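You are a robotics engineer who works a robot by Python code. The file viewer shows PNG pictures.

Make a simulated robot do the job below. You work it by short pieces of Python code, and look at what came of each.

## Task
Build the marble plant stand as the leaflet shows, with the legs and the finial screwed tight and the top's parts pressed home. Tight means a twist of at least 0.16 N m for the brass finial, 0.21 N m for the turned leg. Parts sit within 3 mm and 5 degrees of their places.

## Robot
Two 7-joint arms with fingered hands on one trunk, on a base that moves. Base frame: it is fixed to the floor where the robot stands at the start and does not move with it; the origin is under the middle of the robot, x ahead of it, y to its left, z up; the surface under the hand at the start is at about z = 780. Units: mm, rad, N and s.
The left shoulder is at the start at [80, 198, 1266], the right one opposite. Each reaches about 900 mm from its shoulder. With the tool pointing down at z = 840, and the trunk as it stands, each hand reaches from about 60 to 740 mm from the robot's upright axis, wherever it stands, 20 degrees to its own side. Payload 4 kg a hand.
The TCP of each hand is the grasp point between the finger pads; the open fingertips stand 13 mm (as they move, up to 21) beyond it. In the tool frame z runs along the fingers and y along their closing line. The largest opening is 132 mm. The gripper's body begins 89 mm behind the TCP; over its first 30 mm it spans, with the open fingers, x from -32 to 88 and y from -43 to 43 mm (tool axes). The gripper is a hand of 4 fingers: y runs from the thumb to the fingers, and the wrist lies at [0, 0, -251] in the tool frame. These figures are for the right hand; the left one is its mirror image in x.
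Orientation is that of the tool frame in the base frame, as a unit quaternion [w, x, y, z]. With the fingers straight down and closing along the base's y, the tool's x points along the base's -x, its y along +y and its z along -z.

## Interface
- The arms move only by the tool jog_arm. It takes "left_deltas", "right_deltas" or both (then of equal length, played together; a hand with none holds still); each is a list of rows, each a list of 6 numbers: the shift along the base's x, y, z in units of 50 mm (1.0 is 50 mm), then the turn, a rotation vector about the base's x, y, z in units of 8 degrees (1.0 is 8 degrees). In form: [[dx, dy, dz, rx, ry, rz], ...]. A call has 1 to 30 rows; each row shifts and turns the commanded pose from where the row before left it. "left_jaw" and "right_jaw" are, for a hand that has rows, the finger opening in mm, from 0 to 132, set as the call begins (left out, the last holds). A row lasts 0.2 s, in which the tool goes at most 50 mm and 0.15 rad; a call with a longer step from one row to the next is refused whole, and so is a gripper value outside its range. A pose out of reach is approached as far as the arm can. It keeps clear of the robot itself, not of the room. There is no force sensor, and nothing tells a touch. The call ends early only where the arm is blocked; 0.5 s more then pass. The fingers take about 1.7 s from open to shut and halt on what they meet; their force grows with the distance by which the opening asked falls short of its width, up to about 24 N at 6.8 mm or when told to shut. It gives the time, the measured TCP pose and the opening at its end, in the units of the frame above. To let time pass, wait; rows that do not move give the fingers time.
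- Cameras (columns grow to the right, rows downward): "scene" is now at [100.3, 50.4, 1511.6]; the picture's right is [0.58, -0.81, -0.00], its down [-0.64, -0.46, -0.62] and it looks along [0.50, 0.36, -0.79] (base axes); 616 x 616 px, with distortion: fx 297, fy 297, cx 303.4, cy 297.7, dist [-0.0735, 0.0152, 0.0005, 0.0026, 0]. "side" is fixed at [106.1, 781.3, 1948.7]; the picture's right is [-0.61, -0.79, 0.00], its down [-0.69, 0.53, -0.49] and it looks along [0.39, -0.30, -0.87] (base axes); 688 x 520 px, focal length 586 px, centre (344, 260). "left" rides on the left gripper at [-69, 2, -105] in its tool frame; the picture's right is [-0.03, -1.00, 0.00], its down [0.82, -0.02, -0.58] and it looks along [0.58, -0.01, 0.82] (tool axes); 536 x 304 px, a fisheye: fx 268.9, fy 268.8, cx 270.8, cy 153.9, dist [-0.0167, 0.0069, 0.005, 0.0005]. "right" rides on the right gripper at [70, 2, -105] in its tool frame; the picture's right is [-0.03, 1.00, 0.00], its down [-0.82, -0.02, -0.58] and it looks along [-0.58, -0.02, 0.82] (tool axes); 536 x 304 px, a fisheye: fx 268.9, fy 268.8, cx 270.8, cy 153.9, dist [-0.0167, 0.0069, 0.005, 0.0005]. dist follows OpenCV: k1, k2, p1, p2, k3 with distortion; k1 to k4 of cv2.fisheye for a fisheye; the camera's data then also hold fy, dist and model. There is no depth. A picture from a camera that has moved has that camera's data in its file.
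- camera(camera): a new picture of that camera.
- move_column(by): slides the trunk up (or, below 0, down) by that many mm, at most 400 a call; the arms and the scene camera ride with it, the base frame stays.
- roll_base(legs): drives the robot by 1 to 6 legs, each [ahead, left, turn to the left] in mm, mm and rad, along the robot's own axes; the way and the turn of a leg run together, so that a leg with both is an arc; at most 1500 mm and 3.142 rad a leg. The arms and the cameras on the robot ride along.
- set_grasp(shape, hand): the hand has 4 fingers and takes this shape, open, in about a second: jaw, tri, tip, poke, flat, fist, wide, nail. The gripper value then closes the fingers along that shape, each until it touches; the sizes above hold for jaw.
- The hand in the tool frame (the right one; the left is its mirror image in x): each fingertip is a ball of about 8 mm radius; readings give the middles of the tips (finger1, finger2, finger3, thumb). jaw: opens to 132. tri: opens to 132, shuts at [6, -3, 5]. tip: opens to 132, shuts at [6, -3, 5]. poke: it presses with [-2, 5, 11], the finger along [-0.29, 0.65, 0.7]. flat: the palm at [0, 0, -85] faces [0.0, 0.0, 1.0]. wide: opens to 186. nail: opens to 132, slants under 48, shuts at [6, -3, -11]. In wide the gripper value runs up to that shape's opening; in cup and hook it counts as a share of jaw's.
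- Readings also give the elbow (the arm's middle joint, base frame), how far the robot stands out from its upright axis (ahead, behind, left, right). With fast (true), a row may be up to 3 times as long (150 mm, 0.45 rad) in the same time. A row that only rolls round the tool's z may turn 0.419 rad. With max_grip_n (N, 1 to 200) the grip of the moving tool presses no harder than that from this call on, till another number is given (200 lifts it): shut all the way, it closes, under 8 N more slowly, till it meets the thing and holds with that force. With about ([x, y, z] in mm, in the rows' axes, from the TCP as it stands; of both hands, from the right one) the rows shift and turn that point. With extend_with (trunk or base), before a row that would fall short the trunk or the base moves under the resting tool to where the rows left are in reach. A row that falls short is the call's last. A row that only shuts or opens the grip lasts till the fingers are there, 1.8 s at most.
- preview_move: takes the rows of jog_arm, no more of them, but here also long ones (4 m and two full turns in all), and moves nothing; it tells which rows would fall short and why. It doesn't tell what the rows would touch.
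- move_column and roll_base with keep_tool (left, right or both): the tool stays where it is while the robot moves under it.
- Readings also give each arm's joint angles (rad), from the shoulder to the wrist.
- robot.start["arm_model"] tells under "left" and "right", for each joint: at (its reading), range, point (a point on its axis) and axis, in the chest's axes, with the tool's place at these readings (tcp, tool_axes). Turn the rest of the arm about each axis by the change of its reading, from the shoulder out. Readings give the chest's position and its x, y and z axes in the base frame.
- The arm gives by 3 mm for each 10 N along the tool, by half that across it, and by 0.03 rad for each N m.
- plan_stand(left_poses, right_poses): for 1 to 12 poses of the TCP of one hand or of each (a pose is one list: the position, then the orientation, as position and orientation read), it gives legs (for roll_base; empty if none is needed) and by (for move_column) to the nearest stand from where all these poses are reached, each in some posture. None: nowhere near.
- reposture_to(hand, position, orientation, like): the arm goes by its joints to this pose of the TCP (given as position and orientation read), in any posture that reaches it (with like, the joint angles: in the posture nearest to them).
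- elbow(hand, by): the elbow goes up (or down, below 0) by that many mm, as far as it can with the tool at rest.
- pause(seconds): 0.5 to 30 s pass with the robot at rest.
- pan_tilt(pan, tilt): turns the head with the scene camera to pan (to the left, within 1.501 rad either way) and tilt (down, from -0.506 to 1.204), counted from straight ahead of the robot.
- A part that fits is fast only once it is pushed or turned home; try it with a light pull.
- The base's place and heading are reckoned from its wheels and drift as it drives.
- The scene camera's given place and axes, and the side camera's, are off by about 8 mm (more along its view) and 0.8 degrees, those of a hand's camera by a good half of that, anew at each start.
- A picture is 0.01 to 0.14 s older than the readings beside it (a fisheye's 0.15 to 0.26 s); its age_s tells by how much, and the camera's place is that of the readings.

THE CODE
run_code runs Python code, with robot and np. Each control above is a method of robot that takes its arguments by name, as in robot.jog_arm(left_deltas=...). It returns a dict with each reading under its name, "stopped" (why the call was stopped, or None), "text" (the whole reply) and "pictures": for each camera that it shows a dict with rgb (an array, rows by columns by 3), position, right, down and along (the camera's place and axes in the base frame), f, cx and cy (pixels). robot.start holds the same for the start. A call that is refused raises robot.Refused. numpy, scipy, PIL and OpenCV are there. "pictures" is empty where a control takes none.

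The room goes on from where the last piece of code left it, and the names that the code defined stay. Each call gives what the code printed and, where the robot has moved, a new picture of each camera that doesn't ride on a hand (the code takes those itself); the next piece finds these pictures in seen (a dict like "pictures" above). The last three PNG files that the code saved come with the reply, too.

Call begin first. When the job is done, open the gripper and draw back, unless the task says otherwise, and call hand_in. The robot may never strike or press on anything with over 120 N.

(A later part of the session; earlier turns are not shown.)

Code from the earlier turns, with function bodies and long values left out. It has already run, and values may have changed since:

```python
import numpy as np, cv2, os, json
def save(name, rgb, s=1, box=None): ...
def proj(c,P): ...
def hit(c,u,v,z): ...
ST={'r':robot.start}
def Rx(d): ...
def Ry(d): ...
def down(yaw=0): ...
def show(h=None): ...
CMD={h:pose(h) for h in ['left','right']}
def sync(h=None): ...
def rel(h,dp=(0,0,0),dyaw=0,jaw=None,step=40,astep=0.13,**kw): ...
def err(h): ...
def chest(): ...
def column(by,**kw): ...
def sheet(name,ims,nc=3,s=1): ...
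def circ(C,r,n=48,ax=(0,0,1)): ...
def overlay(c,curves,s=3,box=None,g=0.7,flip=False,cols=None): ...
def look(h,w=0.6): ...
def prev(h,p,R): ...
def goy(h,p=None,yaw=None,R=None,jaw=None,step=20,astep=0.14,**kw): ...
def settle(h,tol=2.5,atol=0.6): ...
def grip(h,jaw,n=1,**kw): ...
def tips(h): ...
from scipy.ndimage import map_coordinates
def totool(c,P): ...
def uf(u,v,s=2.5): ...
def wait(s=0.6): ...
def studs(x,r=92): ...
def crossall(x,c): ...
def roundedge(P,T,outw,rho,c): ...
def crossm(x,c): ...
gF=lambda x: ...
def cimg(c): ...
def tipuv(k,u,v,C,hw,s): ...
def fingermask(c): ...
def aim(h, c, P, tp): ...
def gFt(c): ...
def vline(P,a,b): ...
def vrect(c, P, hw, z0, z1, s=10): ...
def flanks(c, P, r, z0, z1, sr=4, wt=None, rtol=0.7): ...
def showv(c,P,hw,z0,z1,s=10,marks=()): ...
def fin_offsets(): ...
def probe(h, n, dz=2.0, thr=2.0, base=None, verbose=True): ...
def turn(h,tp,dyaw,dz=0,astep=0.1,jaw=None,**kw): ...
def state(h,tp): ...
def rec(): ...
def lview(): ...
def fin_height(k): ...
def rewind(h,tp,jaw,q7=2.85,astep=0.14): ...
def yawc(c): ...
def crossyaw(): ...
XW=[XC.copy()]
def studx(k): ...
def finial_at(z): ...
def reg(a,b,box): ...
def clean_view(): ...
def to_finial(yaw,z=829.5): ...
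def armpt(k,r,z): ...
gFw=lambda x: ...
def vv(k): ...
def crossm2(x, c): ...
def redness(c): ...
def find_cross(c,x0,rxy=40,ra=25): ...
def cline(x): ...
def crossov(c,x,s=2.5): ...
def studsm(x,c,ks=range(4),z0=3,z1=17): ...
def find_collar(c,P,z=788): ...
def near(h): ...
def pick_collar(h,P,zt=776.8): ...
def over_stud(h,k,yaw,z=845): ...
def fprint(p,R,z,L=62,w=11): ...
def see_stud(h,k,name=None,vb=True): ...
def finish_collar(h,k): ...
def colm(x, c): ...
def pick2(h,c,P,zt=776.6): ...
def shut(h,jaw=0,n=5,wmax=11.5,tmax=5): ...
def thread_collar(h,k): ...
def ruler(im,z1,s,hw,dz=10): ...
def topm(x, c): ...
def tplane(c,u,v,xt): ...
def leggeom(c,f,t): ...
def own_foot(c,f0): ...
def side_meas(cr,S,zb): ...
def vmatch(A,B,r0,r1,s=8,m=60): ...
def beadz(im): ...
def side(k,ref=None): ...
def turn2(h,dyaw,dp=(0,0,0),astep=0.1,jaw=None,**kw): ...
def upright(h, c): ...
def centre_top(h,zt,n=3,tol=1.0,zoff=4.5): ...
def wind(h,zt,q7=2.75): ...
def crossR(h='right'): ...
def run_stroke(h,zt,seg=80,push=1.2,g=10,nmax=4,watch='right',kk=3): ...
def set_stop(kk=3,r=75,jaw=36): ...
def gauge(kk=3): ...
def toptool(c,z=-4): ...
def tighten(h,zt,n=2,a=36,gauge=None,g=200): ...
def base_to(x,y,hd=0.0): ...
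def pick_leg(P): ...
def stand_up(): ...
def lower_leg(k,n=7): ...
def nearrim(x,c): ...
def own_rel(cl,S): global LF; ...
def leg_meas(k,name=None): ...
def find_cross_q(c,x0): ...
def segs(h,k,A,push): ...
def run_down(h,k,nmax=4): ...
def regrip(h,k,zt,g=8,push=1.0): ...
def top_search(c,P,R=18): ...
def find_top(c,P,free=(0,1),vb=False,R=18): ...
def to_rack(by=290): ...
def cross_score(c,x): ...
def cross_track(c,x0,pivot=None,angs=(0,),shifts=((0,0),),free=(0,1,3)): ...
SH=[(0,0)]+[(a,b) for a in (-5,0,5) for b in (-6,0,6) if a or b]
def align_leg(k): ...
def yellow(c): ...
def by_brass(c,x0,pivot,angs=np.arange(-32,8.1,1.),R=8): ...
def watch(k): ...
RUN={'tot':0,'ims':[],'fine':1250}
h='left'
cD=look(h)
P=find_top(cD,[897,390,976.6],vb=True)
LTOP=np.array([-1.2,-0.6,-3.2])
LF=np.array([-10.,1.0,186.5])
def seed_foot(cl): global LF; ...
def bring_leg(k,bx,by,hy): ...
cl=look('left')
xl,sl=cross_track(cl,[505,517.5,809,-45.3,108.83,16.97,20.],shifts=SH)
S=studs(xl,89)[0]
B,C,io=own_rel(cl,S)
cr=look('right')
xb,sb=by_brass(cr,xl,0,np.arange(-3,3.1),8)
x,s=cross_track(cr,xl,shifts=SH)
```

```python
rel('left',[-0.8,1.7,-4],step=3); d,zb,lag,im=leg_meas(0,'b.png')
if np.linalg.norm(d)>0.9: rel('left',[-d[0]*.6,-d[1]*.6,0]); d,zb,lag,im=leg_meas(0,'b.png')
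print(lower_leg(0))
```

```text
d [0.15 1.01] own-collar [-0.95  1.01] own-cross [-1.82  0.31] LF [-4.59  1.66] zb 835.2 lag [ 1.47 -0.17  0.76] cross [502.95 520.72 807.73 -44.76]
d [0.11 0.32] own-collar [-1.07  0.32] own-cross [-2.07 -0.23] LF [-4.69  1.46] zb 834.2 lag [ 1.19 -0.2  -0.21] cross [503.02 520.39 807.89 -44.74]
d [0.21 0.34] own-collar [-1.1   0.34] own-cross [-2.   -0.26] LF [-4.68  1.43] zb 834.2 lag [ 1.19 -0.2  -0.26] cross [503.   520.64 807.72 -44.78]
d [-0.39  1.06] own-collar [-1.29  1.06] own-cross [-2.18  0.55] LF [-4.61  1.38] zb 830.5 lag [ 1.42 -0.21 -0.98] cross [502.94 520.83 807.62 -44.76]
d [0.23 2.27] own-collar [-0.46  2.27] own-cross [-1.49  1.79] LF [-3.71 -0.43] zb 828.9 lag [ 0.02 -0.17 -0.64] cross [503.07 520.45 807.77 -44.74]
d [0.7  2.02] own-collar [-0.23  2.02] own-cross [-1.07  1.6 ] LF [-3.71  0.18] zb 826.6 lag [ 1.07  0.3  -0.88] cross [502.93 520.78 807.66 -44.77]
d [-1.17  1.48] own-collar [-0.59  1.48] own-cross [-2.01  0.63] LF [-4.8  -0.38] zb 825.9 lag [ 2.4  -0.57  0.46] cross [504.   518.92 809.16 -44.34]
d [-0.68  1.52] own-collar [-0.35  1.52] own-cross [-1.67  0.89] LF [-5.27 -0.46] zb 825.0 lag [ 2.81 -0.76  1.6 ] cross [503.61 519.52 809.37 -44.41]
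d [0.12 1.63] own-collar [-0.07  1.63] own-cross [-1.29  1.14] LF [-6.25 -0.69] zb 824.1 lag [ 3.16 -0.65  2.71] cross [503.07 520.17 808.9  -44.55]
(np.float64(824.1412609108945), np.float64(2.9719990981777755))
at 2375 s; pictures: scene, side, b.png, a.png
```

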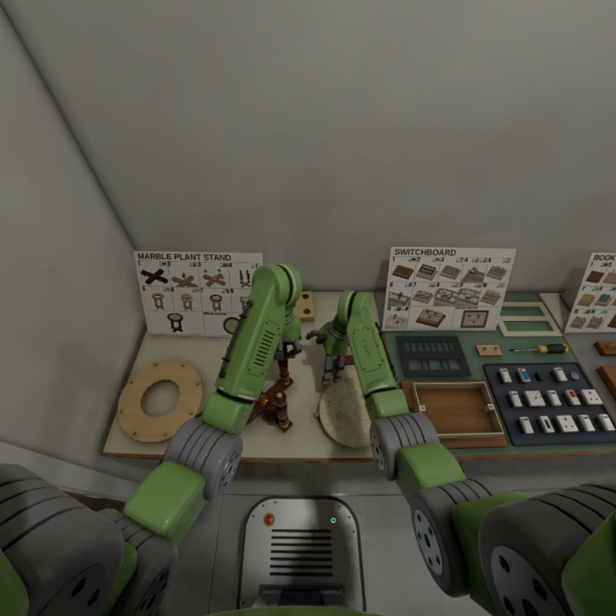

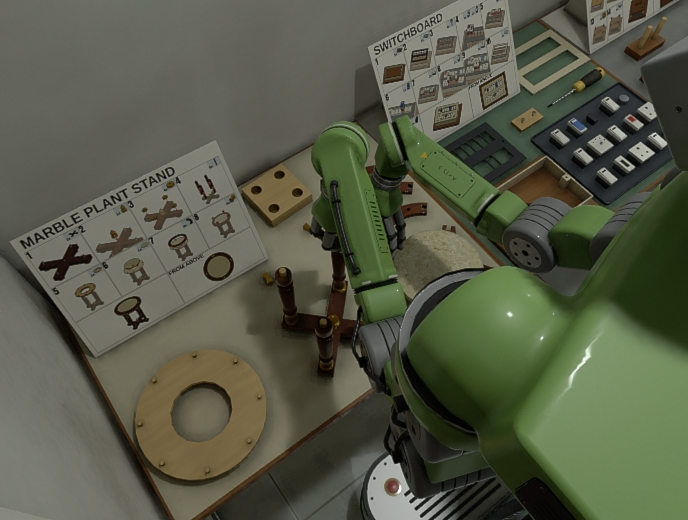

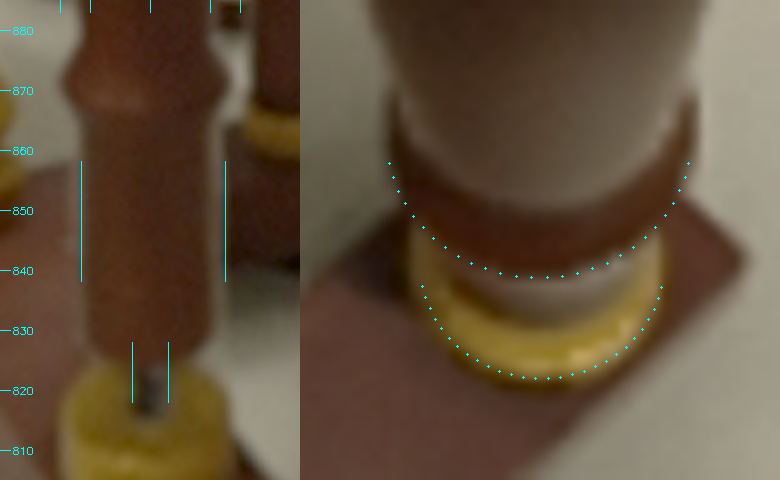

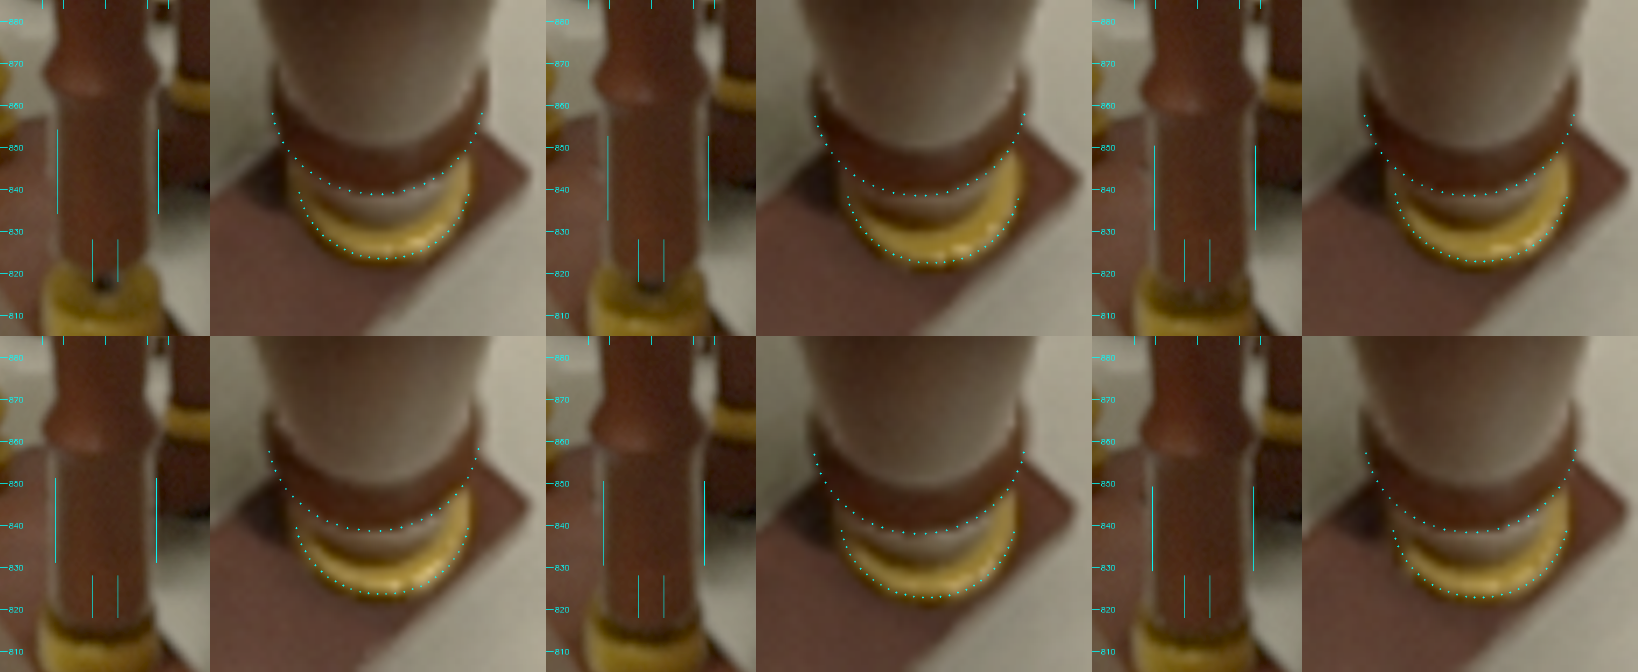

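```python
def watch(k):
    cr=look('right',0.0); xb,sb=by_brass(cr,XW[0],k); xr,s=cross_track(cr,XW[0])
    if abs(xr[3]-xb[3])>3.5:
        xr,s=cross_track(cr,xb,shifts=SH)
        if abs(xr[3]-xb[3])>3.5: xr=xb
    S=studs(xr,89)[k]; im,_=vrect(cr,S,20,800,890,8); dy=xr[3]-XW[0][3]; XW[0]=xr; RUN['cr']=cr
    with np.errstate(all='ignore'): b=beadz(im)[0]
    if sb<0.25: save('a.png',crossov(cr,xr)); raise Exception('cross lost %.2f'%sb)
    return dy,b,S,im
h='left'; RUN={'tot':0,'ims':[],'fine':1350}; print(watch(0)[:3],XW[0]); c=look(h)
segs(h,0,c['kp'].copy(),0); rel(h,[0,0,1.5]); run_down(h,0,2)
```

```text
(np.float64(0.30695549170528125), np.float64(856.56), array([566.6 , 457.57, 809.  ])) [503.14 519.97 809.   -44.52 108.83  16.97  20.  ]
  80 off [-1.   0.7] z 1009.9 w 4.1 dyaw -0.1 bead 856.2 stud [567.5 457.1]
 160 off [-1.1  2.4] z 1009.1 w 4.2 dyaw -0.1 bead 855.8 stud [567.1 456. ]
 222 off [0.  1.3] z 1010.2 w 4.1 dyaw -1.1 bead 855.7 stud [567.7 453.2]
top [ 566.71  450.72 1012.38] tool [ 0.33 -0.51 -4.57] w 6.1
 302 off [-1.3 -0.8] z 1007.0 w 3.6 dyaw -1.4 bead 855.4 stud [564.4 451.6]
 382 off [ 0.7 -2.5] z 1006.5 w 3.6 dyaw 0.6 bead 855.3 stud [565.8 452.2]
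 462 off [ 0.8 -0.1] z 1007.2 w 3.6 dyaw 0.7 bead 855.3 stud [566.8 454.1]
 542 off [-0.4  0.1] z 1006.9 w 3.4 dyaw -0.1 bead 855.2 stud [567.3 452.5]
 565 off [-0.   0.5] z 1006.8 w 3.2 dyaw -0.1 bead 855.1 stud [567.1 452.1]
top [ 567.12  448.86 1011.43] tool [ 0.51 -0.3  -4.56] w 7.6
 645 off [-0.2 -0.6] z 1006.4 w 5.5 dyaw -0.7 bead 854.5 stud [565.5 450.4]
 725 off [-0.5  1. ] z 1007.4 w 5.7 dyaw 0.2 bead 854.9 stud [564.9 452.9]
 805 off [-0.1  1.1] z 1007.5 w 5.7 dyaw 0.4 bead 854.2 stud [566.5 452.3]
 885 off [0.2 1.6] z 1006.2 w 5.8 dyaw -0.1 bead 853.9 stud [566.3 451.1]
 908 off [-0.5 -0.2] z 1006.2 w 5.8 dyaw -0.6 bead 853.6 stud [565.4 449.8]
at 2465 s; pictures: scene, side, a.png, b.png
```

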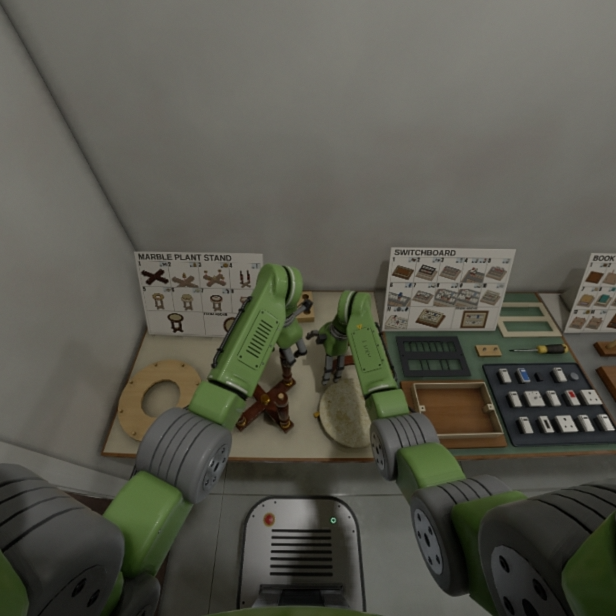

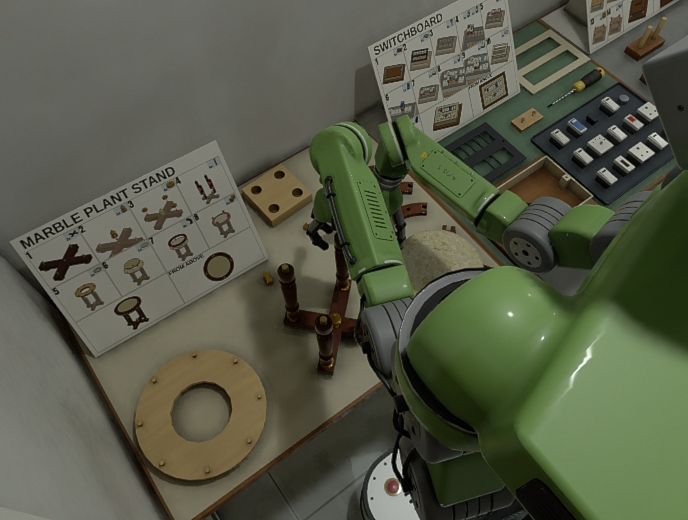

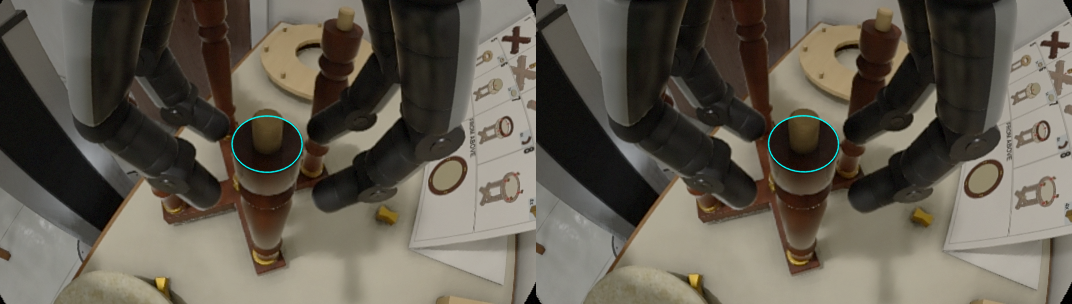

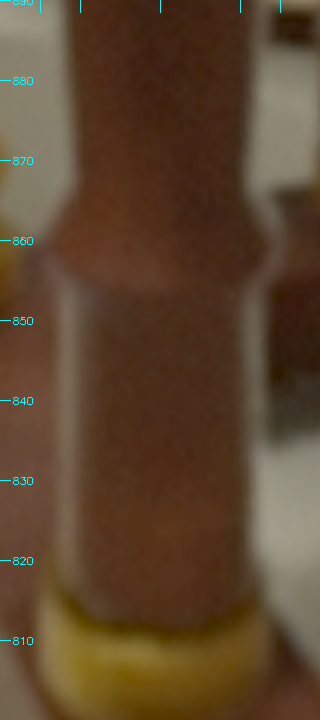

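```python
RUN['fine']=1330; run_down('left',0,3); print(XW[0])
```

```text
top [ 565.89  446.82 1010.48] tool [-0.35 -0.59 -4.56] w 7.4
 988 off [1.  0.8] z 1003.8 w 7.6 dyaw -0.0 bead 853.2 stud [565.5 449. ]
1068 off [0.6 0.9] z 1004.4 w 7.4 dyaw 0.2 bead 853.0 stud [565.4 450.4]
1148 off [0.7 0.4] z 1004.3 w 7.8 dyaw 0.4 bead 852.6 stud [567.2 449.5]
1228 off [-0.1  1.6] z 1004.3 w 7.8 dyaw -0.4 bead 852.8 stud [565.6 449.6]
1251 off [1.3 0.7] z 1004.9 w 7.6 dyaw -0.0 bead 852.8 stud [566.5 448.4]
top [ 565.76  445.63 1009.52] tool [-0.37  0.84 -4.71] w 9.3
1331 off [-1.3 -0.3] z 1004.4 w 9.6 dyaw -1.2 bead 852.2 stud [564.2 445.5]
1356 off [-0.2 -0.6] z 1004.2 w 8.8 dyaw 0.3 bead 852.1 stud [564.5 445.5]
1381 off [ 1.  -0.6] z 1004.2 w 8.9 dyaw 0.3 bead 852.4 stud [565.2 445.8]
1406 off [1.5 0.3] z 1003.4 w 8.7 dyaw 0.3 bead 852.1 stud [565.1 447.7]
1431 off [-0.8  1. ] z 1003.8 w 8.6 dyaw 0.1 bead 852.2 stud [564.5 448.4]
1456 off [-0.3  0.9] z 1003.7 w 8.5 dyaw 0.0 bead 851.9 stud [565. 449.]
1481 off [-1.2  0.2] z 1002.5 w 8.2 dyaw -0.2 bead 852.1 stud [565.9 447.3]
1506 off [-1.   1.1] z 1003.2 w 6.4 dyaw 0.1 bead 851.9 stud [565.8 448.1]
1531 off [0.3 0.5] z 1002.8 w 5.0 dyaw -0.7 bead 851.5 stud [567.6 446. ]
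1556 off [ 0.2 -1.1] z 1002.3 w 4.9 dyaw -14.2 bead 851.7 stud [566.9 443.7]
SEATED
[525.11 522.29 809.   -62.   108.83  16.97  20.  ]
at 2544 s; pictures: scene, side, a.png, b.png
```

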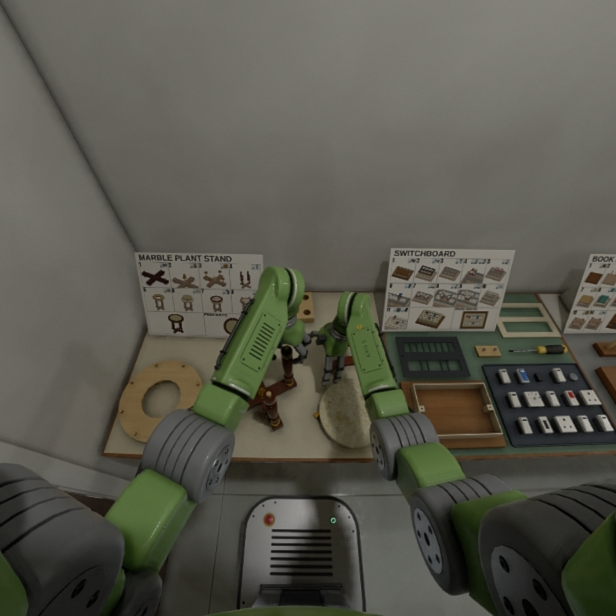

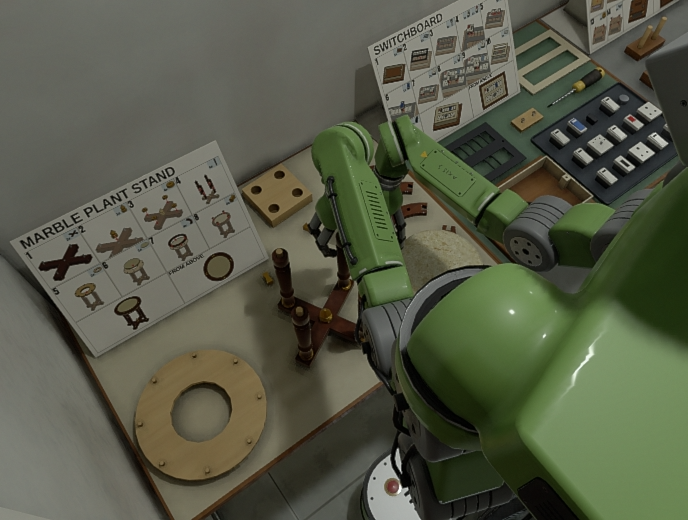

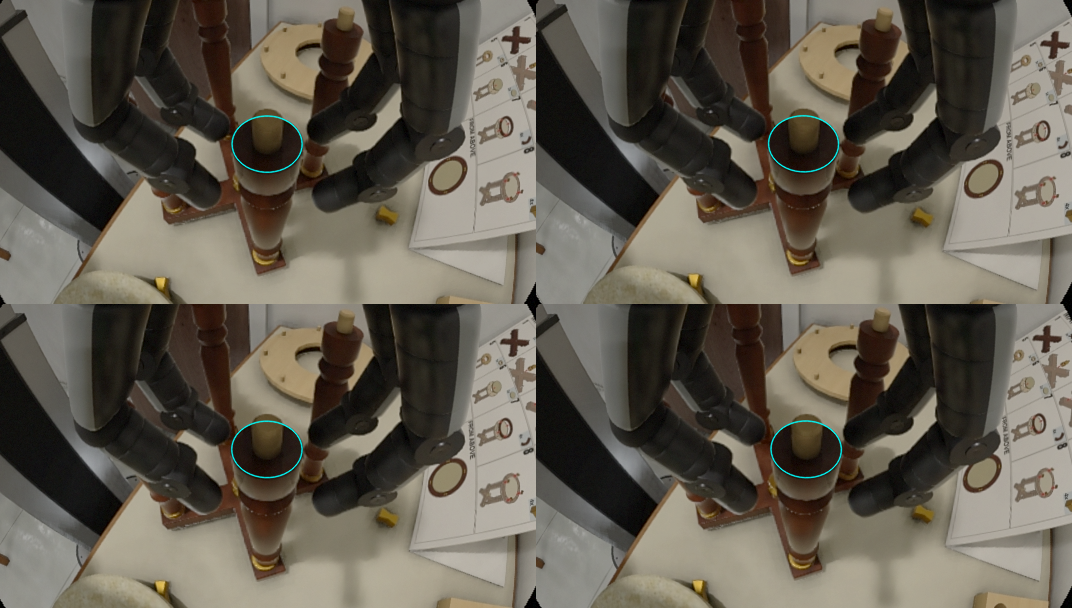

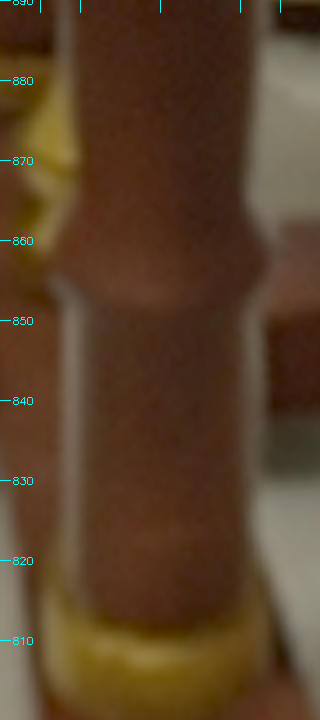

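```python
sync(); rel('left',[0,0,50],step=6)
goy('right',[600,280,940],100,step=10,astep=0.08); goy('right',[590,230,1050],118,jaw=40,step=15)
base_to(40,520); show()
S=studs(XW[0],89)
goy('left',[S[2][0],S[2][1],1052],136,jaw=38,step=10); goy('right',[S[0][0],S[0][1],1052],136,jaw=38,step=10)
cl=look('left'); cr=look('right'); Pl=find_top(cl,[*S[2][:2],1007.5],vb=True); Pr=find_top(cr,[*S[0][:2],1007.5],vb=True); show()
sheet('a.png',[overlay(cl,[circ(Pl,15)],1.5,flip=True),overlay(cr,[circ(Pr,15)],1.5,flip=True)],2)
```

```text
base [44.3, 522.8, -0.001] None
left [ 529.   568.7 1054.5] yaw -11.7 z [0.001, -0.006, -1.0] w 38.6 jaw q [-0.36, -0.24, 1.52, 0.58, 2.27, 2.35, -2.29]
right [ 554.8  353.4 1052.5] yaw 118.3 z [0.003, 0.001, -1.0] w 40.0 jaw q [-0.05, -0.13, 1.15, 0.98, 2.03, 2.66, -1.55]
base [44.3, 522.8, -0.001] chest [41.8, 528.8, 1432.7] t 2552.2 out [586.0, 275.0, 289.0, 275.0]
search [ 483.94  598.31 1007.5 ] score 1.95 fit [ 483.    598.75 1007.5 ]
search [ 566.5   443.78 1007.5 ] score 1.96 fit [ 566.38  444.16 1007.5 ]
left [ 484.4  599.2 1055.3] yaw 135.8 z [0.001, 0.002, -1.0] w 38.6 jaw q [-0.33, -0.43, 1.39, 1.04, 2.03, 2.66, 0.02]
right [ 566.2  438.2 1051.1] yaw 136.0 z [-0.002, -0.004, -1.0] w 36.8 jaw q [-0.25, -0.04, 1.14, 0.85, 2.11, 2.56, -1.59]
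base [44.5, 522.4, -0.001] chest [44.2, 523.9, 1433.6] t 2561.3 out [599.0, 275.0, 290.0, 280.0]
at 2561 s; pictures: scene, side, a.png
```

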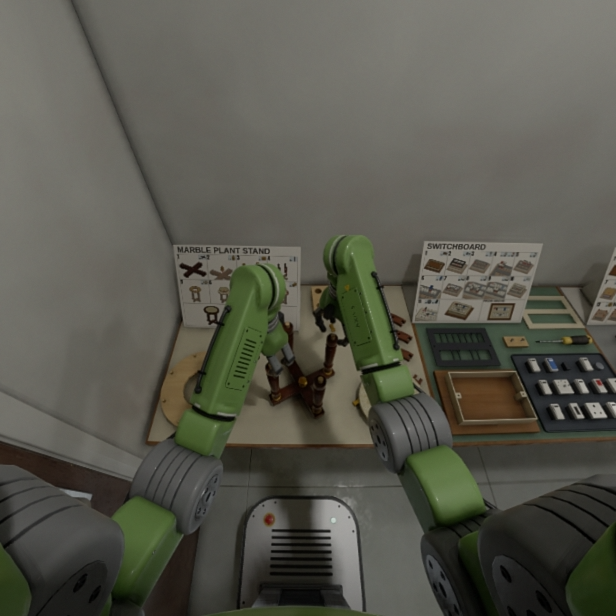

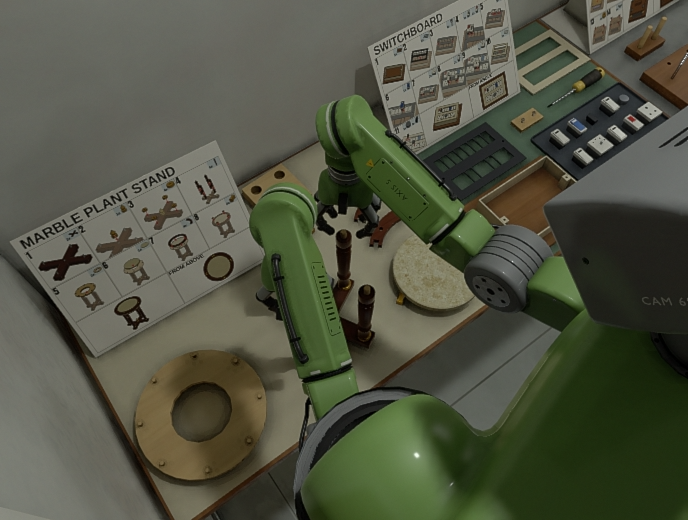

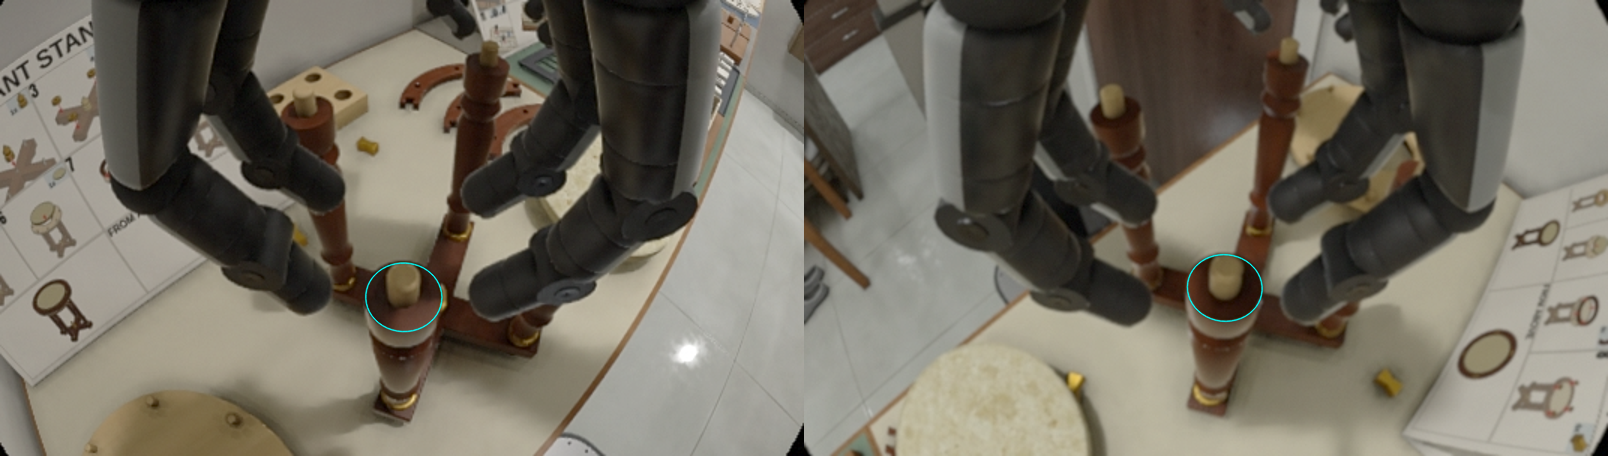

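```python
ZT=1007.3
def seat_hand(h,P):
    c=look(h); d=P-c['kp']; rel(h,[d[0],d[1],1028-c['kp'][2]],step=6); c=look(h); P=find_top(c,P); d=P-c['kp']; assert np.linalg.norm(d[:2])<5
    rel(h,[d[0]*.8,d[1]*.8,ZT-5-c['kp'][2]],step=5); c,P=centre_top(h,ZT,zoff=5); print(h,'top',P,'tool',totool(c,P)); return c,P
cl,Pl=seat_hand('left',Pl); cr,Pr=seat_hand('right',Pr); ims=[overlay(cl,[circ(Pl,15)],1.5,flip=True),overlay(cr,[circ(Pr,15)],1.5,flip=True)]
h='left'; grip(h,0,max_grip_n=10); wait(0.5); print(ST['r'][h+'_width'],tips(h).tolist()); grip(h,0,max_grip_n=20); wait(0.5); print(ST['r'][h+'_width'],tips(h).tolist())
c=look(h); sync(h); z0=c['kp'][2]; e0=z0-CMD[h][0][2]; ims.append(overlay(c,[],1.5,flip=True))
for i in range(5):
    rel(h,[0,0,-2.0]); c=look(h); print('cmd -%d'%(2*i+2),'dz %.1f'%(c['kp'][2]-z0),'w',ST['r'][h+'_width'],'tips z',tips(h)[:,2],'y',tips(h)[:,1])
    if z0-c['kp'][2]>3.5: break
ims.append(overlay(c,[],1.5,flip=True))
rel(h,[0,0,c['kp'][2]-CMD[h][0][2]-e0],step=3); c=look(h); print('released dz %.1f'%(c['kp'][2]-z0),tips(h).tolist()); sheet('a.png',ims,2)
```

```text
left top [ 483.38  598.87 1007.3 ] tool [-0.99 -0.17 -4.46]
right top [ 564.76  444.47 1007.3 ] tool [ 0.82  0.15 -6.  ]
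7.3 [[-17.9, 10.6, 3.4], [17.0, 7.9, 3.9], [17.5, -8.3, 4.3], [-18.2, -8.6, 3.6]]
3.7 [[-17.7, 7.6, 3.5], [17.8, 4.2, 4.4], [18.2, -6.2, 3.9], [-21.4, -4.0, 2.6]]
cmd -2 dz -0.3 w 0.7 tips z [3.2 4.1 5.3 2.8] y [ 7.8  4.1 -4.9 -3.3]
cmd -4 dz 0.3 w 0.7 tips z [3.5 4.1 5.3 2.8] y [ 9.4  4.1 -4.9 -3.3]
cmd -6 dz 0.1 w 0.7 tips z [3.5 4.1 5.3 2.8] y [ 9.4  4.1 -4.9 -3.3]
cmd -8 dz -0.0 w 0.7 tips z [3.5 4.1 5.3 2.8] y [ 9.4  4.1 -4.9 -3.3]
cmd -10 dz -1.0 w 1.2 tips z [4.  4.1 5.3 2.8] y [ 8.2  4.1 -4.9 -3.3]
released dz 0.6 [[-17.5, 8.2, 4.0], [17.6, 4.1, 4.1], [17.9, -4.9, 5.3], [-21.4, -3.3, 2.8]]
at 2585 s; pictures: scene, side, a.png
```

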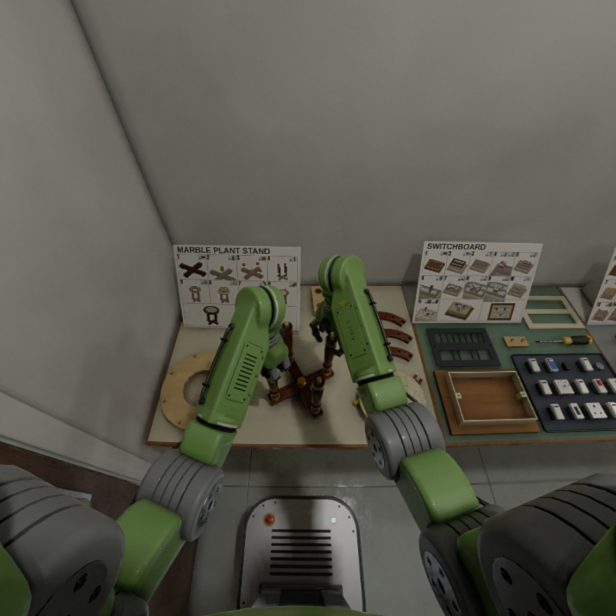

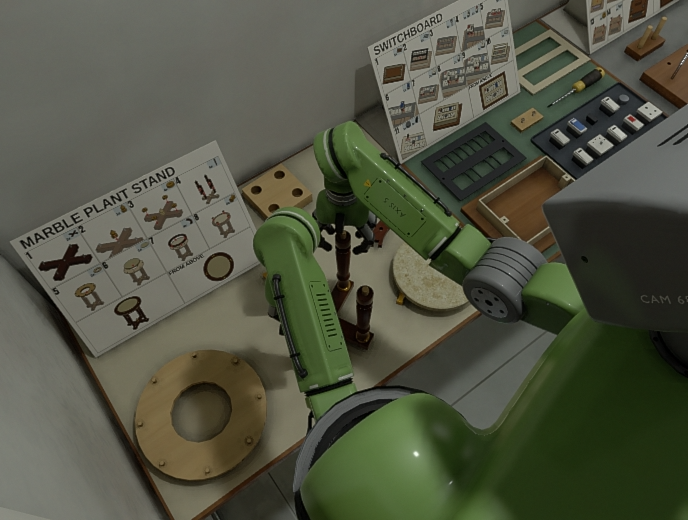

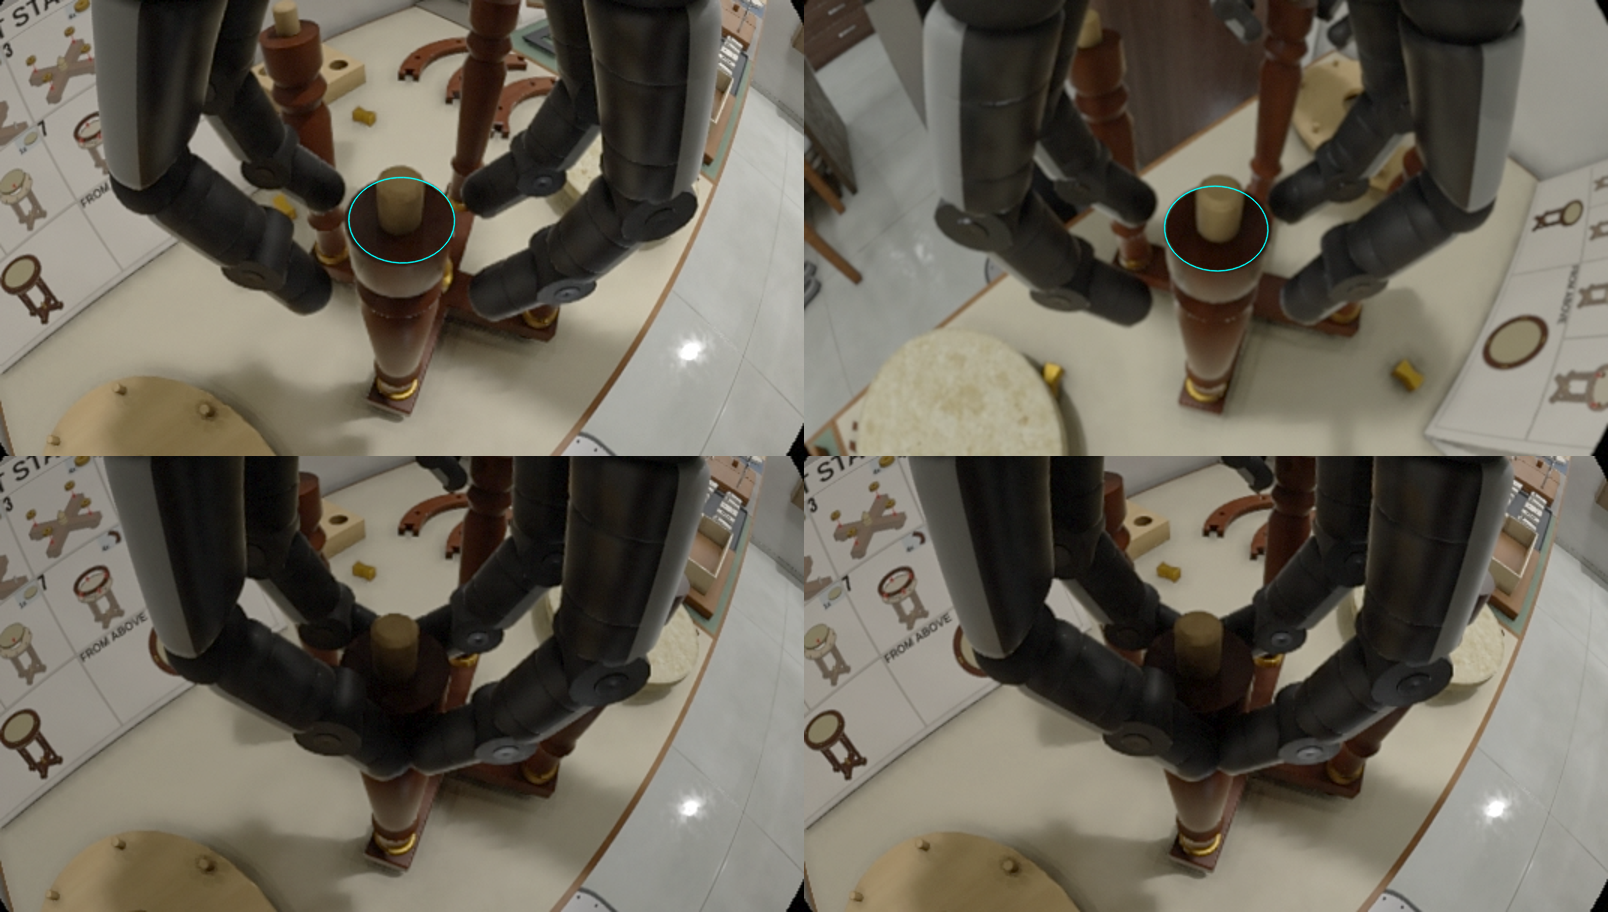

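```python
import inspect
cl=look('left'); cr=look('right')
print(cl['kp'],cr['kp'])
```

```text
[ 483.48  599.69 1001.55] [ 565.07  445.06 1001.31]
at 2587 s; pictures: scene, side
```

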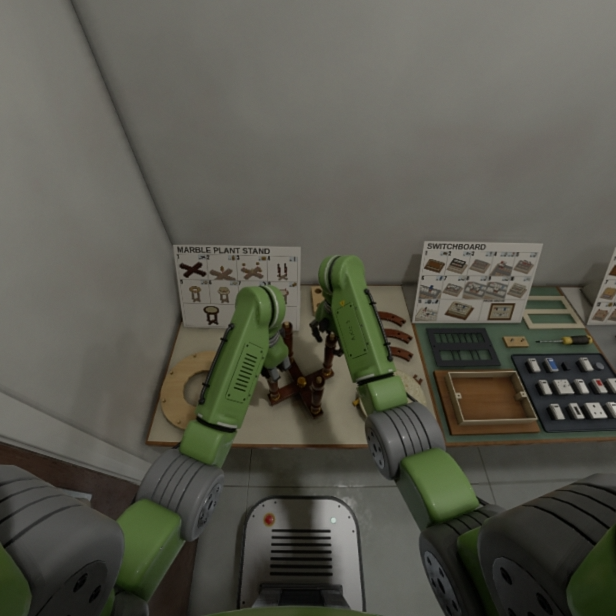

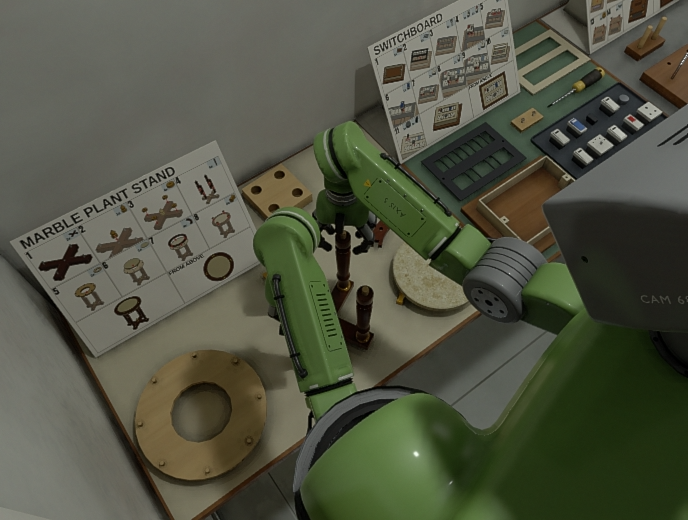

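```python
show()
Pr=find_top(cr,[565,444,ZT],vb=True); print(Pr, totool(cr,Pr))
save('a.png',overlay(cr,[circ(Pr,15)],2.5,flip=True))
Pl=find_top(cl,[483,599,ZT],vb=True); print(Pl, totool(cl,Pl))
save('b.png',overlay(cl,[circ(Pl,15)],2.5,flip=True))
print(tips('left'),tips('right'))
```

```text
left [ 483.   600.  1001.5] yaw 135.8 z [-0.001, -0.002, -1.0] w 0.8 jaw q [-0.33, -0.4, 1.19, 1.12, 2.19, 2.46, 0.17]
right [ 565.1  445.2 1001.5] yaw 136.0 z [-0.002, -0.004, -1.0] w 36.8 jaw q [-0.26, -0.01, 0.96, 0.93, 2.23, 2.4, -1.44]
base [44.5, 522.4, -0.001] chest [45.0, 525.2, 1432.2] t 2586.5 out [598.0, 275.0, 288.0, 281.0]
search [ 565.39  446.73 1007.3 ] score 1.97 fit [ 564.51  446.87 1007.3 ]
[ 564.51  446.87 1007.3 ] [-1.65 -0.92 -5.99]
search [ 484.67  601.12 1007.3 ] score 1.40 fit [ 484.67  601.12 1007.3 ]
[ 484.67  601.12 1007.3 ] [-0.13 -1.85 -5.75]
[[-17.5   8.2   4. ]
 [ 17.6   4.1   4.1]
 [ 17.9  -4.9   5.3]
 [-21.4  -3.3   2.8]] [[ 18.4  26.4   4.3]
 [-18.2  27.2   4.8]
 [-17.3 -26.1   4.7]
 [ 19.3 -27.1   5.6]]
at 2587 s; pictures: a.png, b.png
```

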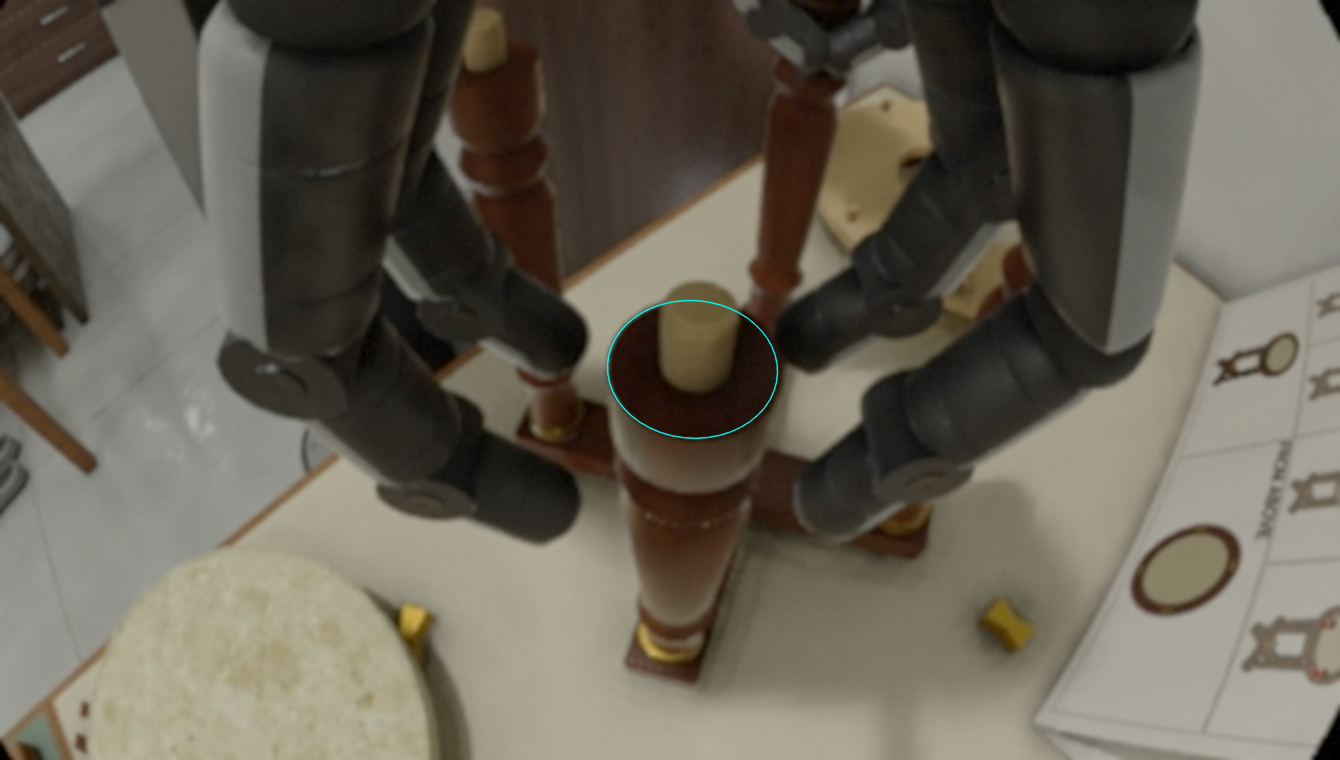

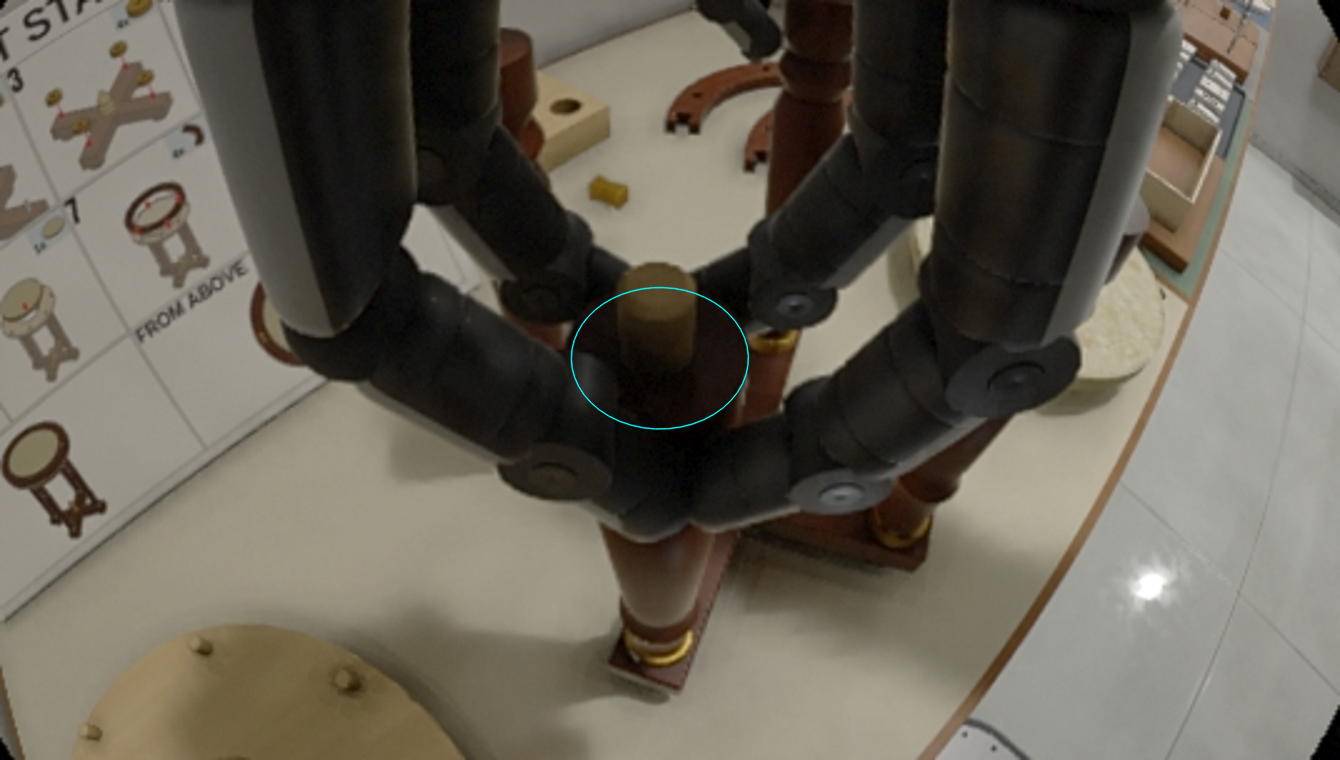

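```python
h='right'
d=Pr-cr['kp']; print(d)
rel(h,[d[0]*0.6,d[1]*0.6,0],step=3)
grip(h,0,max_grip_n=10); wait(1.5); print(ST['r']['right_width'],tips(h))
grip(h,0,max_grip_n=20); wait(1.0); print(ST['r']['right_width'],tips(h))
cr=look('right'); show()
save('a.png',overlay(cr,[circ(Pr,15)],2.5,flip=True))
```

```text
[-0.55  1.81  5.99]
6.7 [[ 18.2   8.8   3.4]
 [-17.8   9.9   4.4]
 [-17.7 -10.9   5. ]
 [ 19.2  -7.1   4.3]]
5.0 [[ 18.2   6.7   3.1]
 [-18.3   4.6   2.1]
 [-18.4  -8.    4.3]
 [ 20.   -3.7   1.5]]
left [ 483.1  600.2 1001.9] yaw 135.8 z [0.0, -0.0, -1.0] w 0.3 jaw q [-0.33, -0.4, 1.19, 1.12, 2.18, 2.46, 0.17]
right [ 564.6  447.  1000.7] yaw 136.0 z [-0.002, -0.004, -1.0] w 5.0 jaw q [-0.26, -0.01, 0.96, 0.93, 2.23, 2.39, -1.44]
base [44.5, 522.4, -0.001] chest [45.0, 525.4, 1432.2] t 2593.2 out [598.0, 275.0, 288.0, 281.0]
at 2593 s; pictures: scene, side, a.png
```

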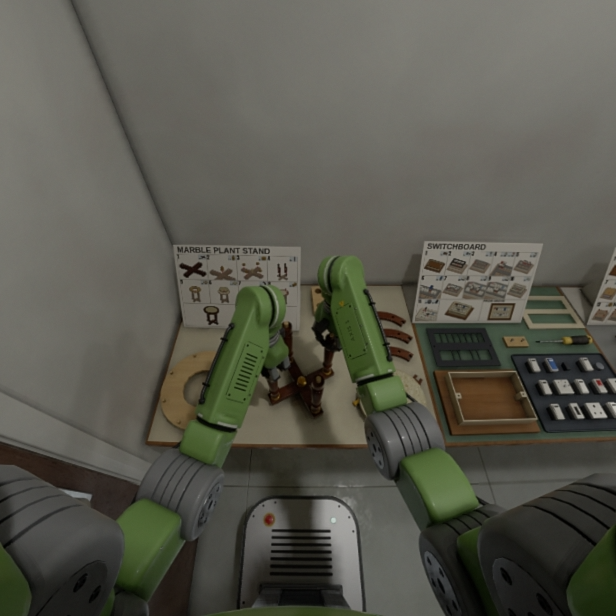

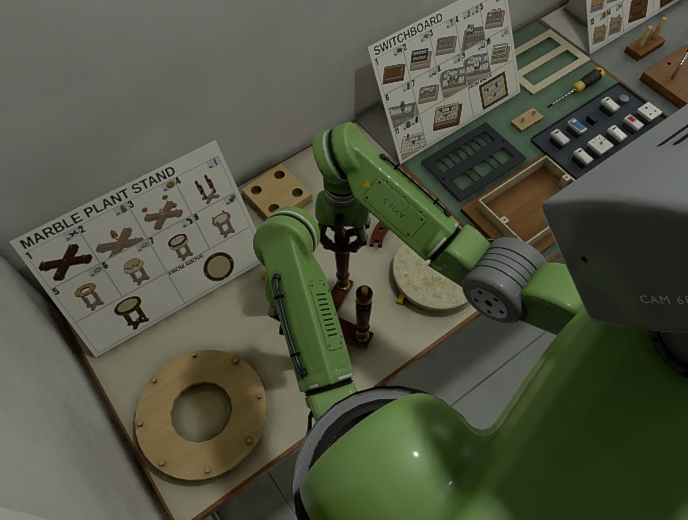

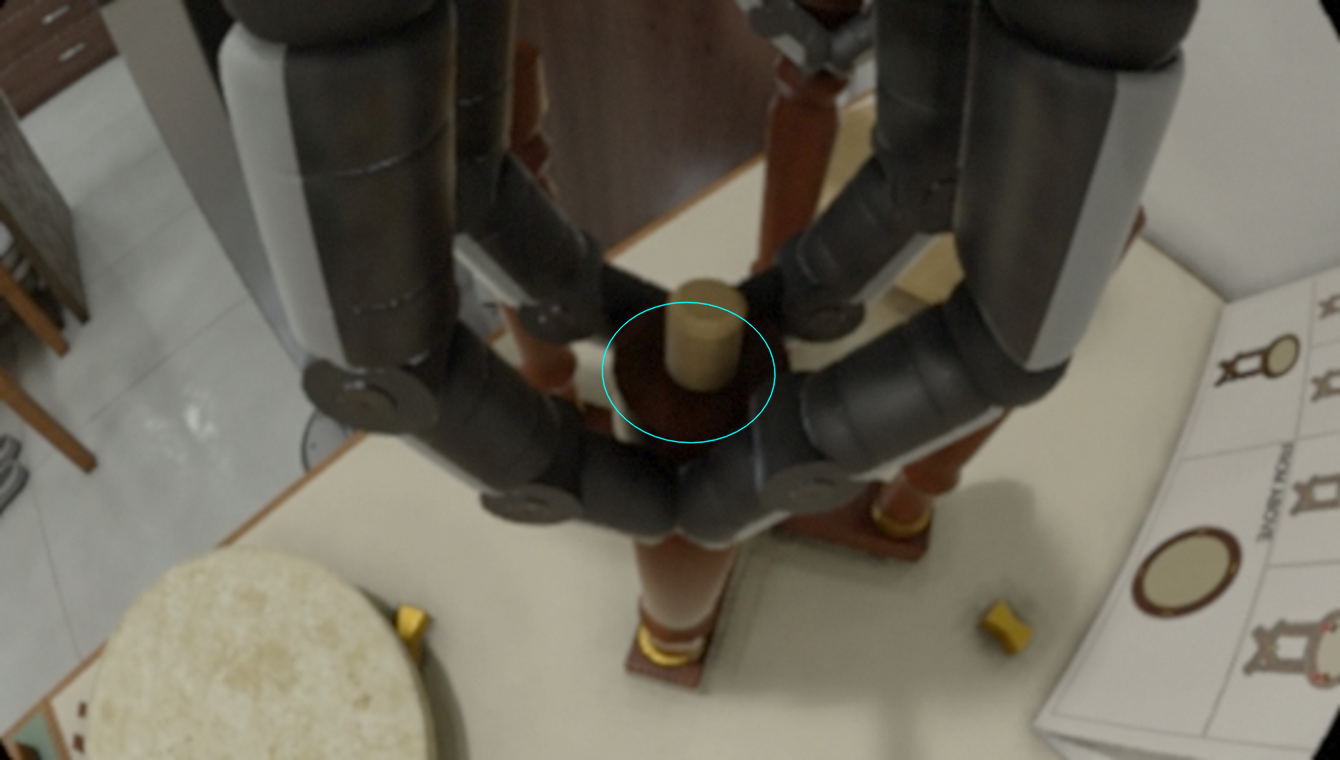

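```python
h='right'; sync()
cl0=look('left'); cr0=look('right'); ims=[]
for i in range(3):
    turn2(h,-12,astep=0.05); wait(0.5)
    print(i,'err',err(h),err('left'),'tips',np.round(tips(h),1).tolist())
cl1=look('left'); cr1=look('right'); show()
save('a.png',overlay(cr1,[],2.5,flip=True))
save('b.png',overlay(cl1,[],2.5,flip=True))
```

```text
0 err [ 0.3  -0.1   0.2   0.19 -0.13  0.87] [ 0.1  -0.2  -0.2   0.11 -0.04 -0.04] tips [[18.2, 6.7, 3.1], [-18.3, 4.6, 2.1], [-17.8, -7.2, 3.5], [20.0, -3.7, 1.5]]
1 err [ 0.4  -0.3  -0.2   0.    0.22  0.8 ] [ 0.2  -0.7  -0.1   0.    0.   -0.04] tips [[18.2, 6.7, 3.1], [-17.7, 5.9, 2.0], [-17.5, -6.1, 2.4], [20.0, -3.7, 1.5]]
2 err [ 0.2  -0.1  -0.1  -0.07  0.12  0.92] [ 0.5  -0.2   0.3   0.15  0.06 -0.26] tips [[18.2, 6.7, 3.1], [-17.7, 5.9, 2.0], [-17.5, -6.1, 2.4], [20.3, -3.7, 3.4]]
left [ 483.6  600.  1002.2] yaw 135.6 z [-0.001, 0.003, -1.0] w 0.3 jaw q [-0.33, -0.39, 1.19, 1.12, 2.18, 2.46, 0.17]
right [ 564.8  446.9 1000.6] yaw 100.9 z [-0.005, -0.003, -1.0] w 4.4 jaw q [-0.26, 0.03, 0.86, 1.02, 2.19, 2.46, -0.88]
base [44.5, 522.4, -0.001] chest [44.9, 525.4, 1432.2] t 2600.9 out [585.0, 275.0, 289.0, 281.0]
at 2601 s; pictures: scene, side, a.png, b.png
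```

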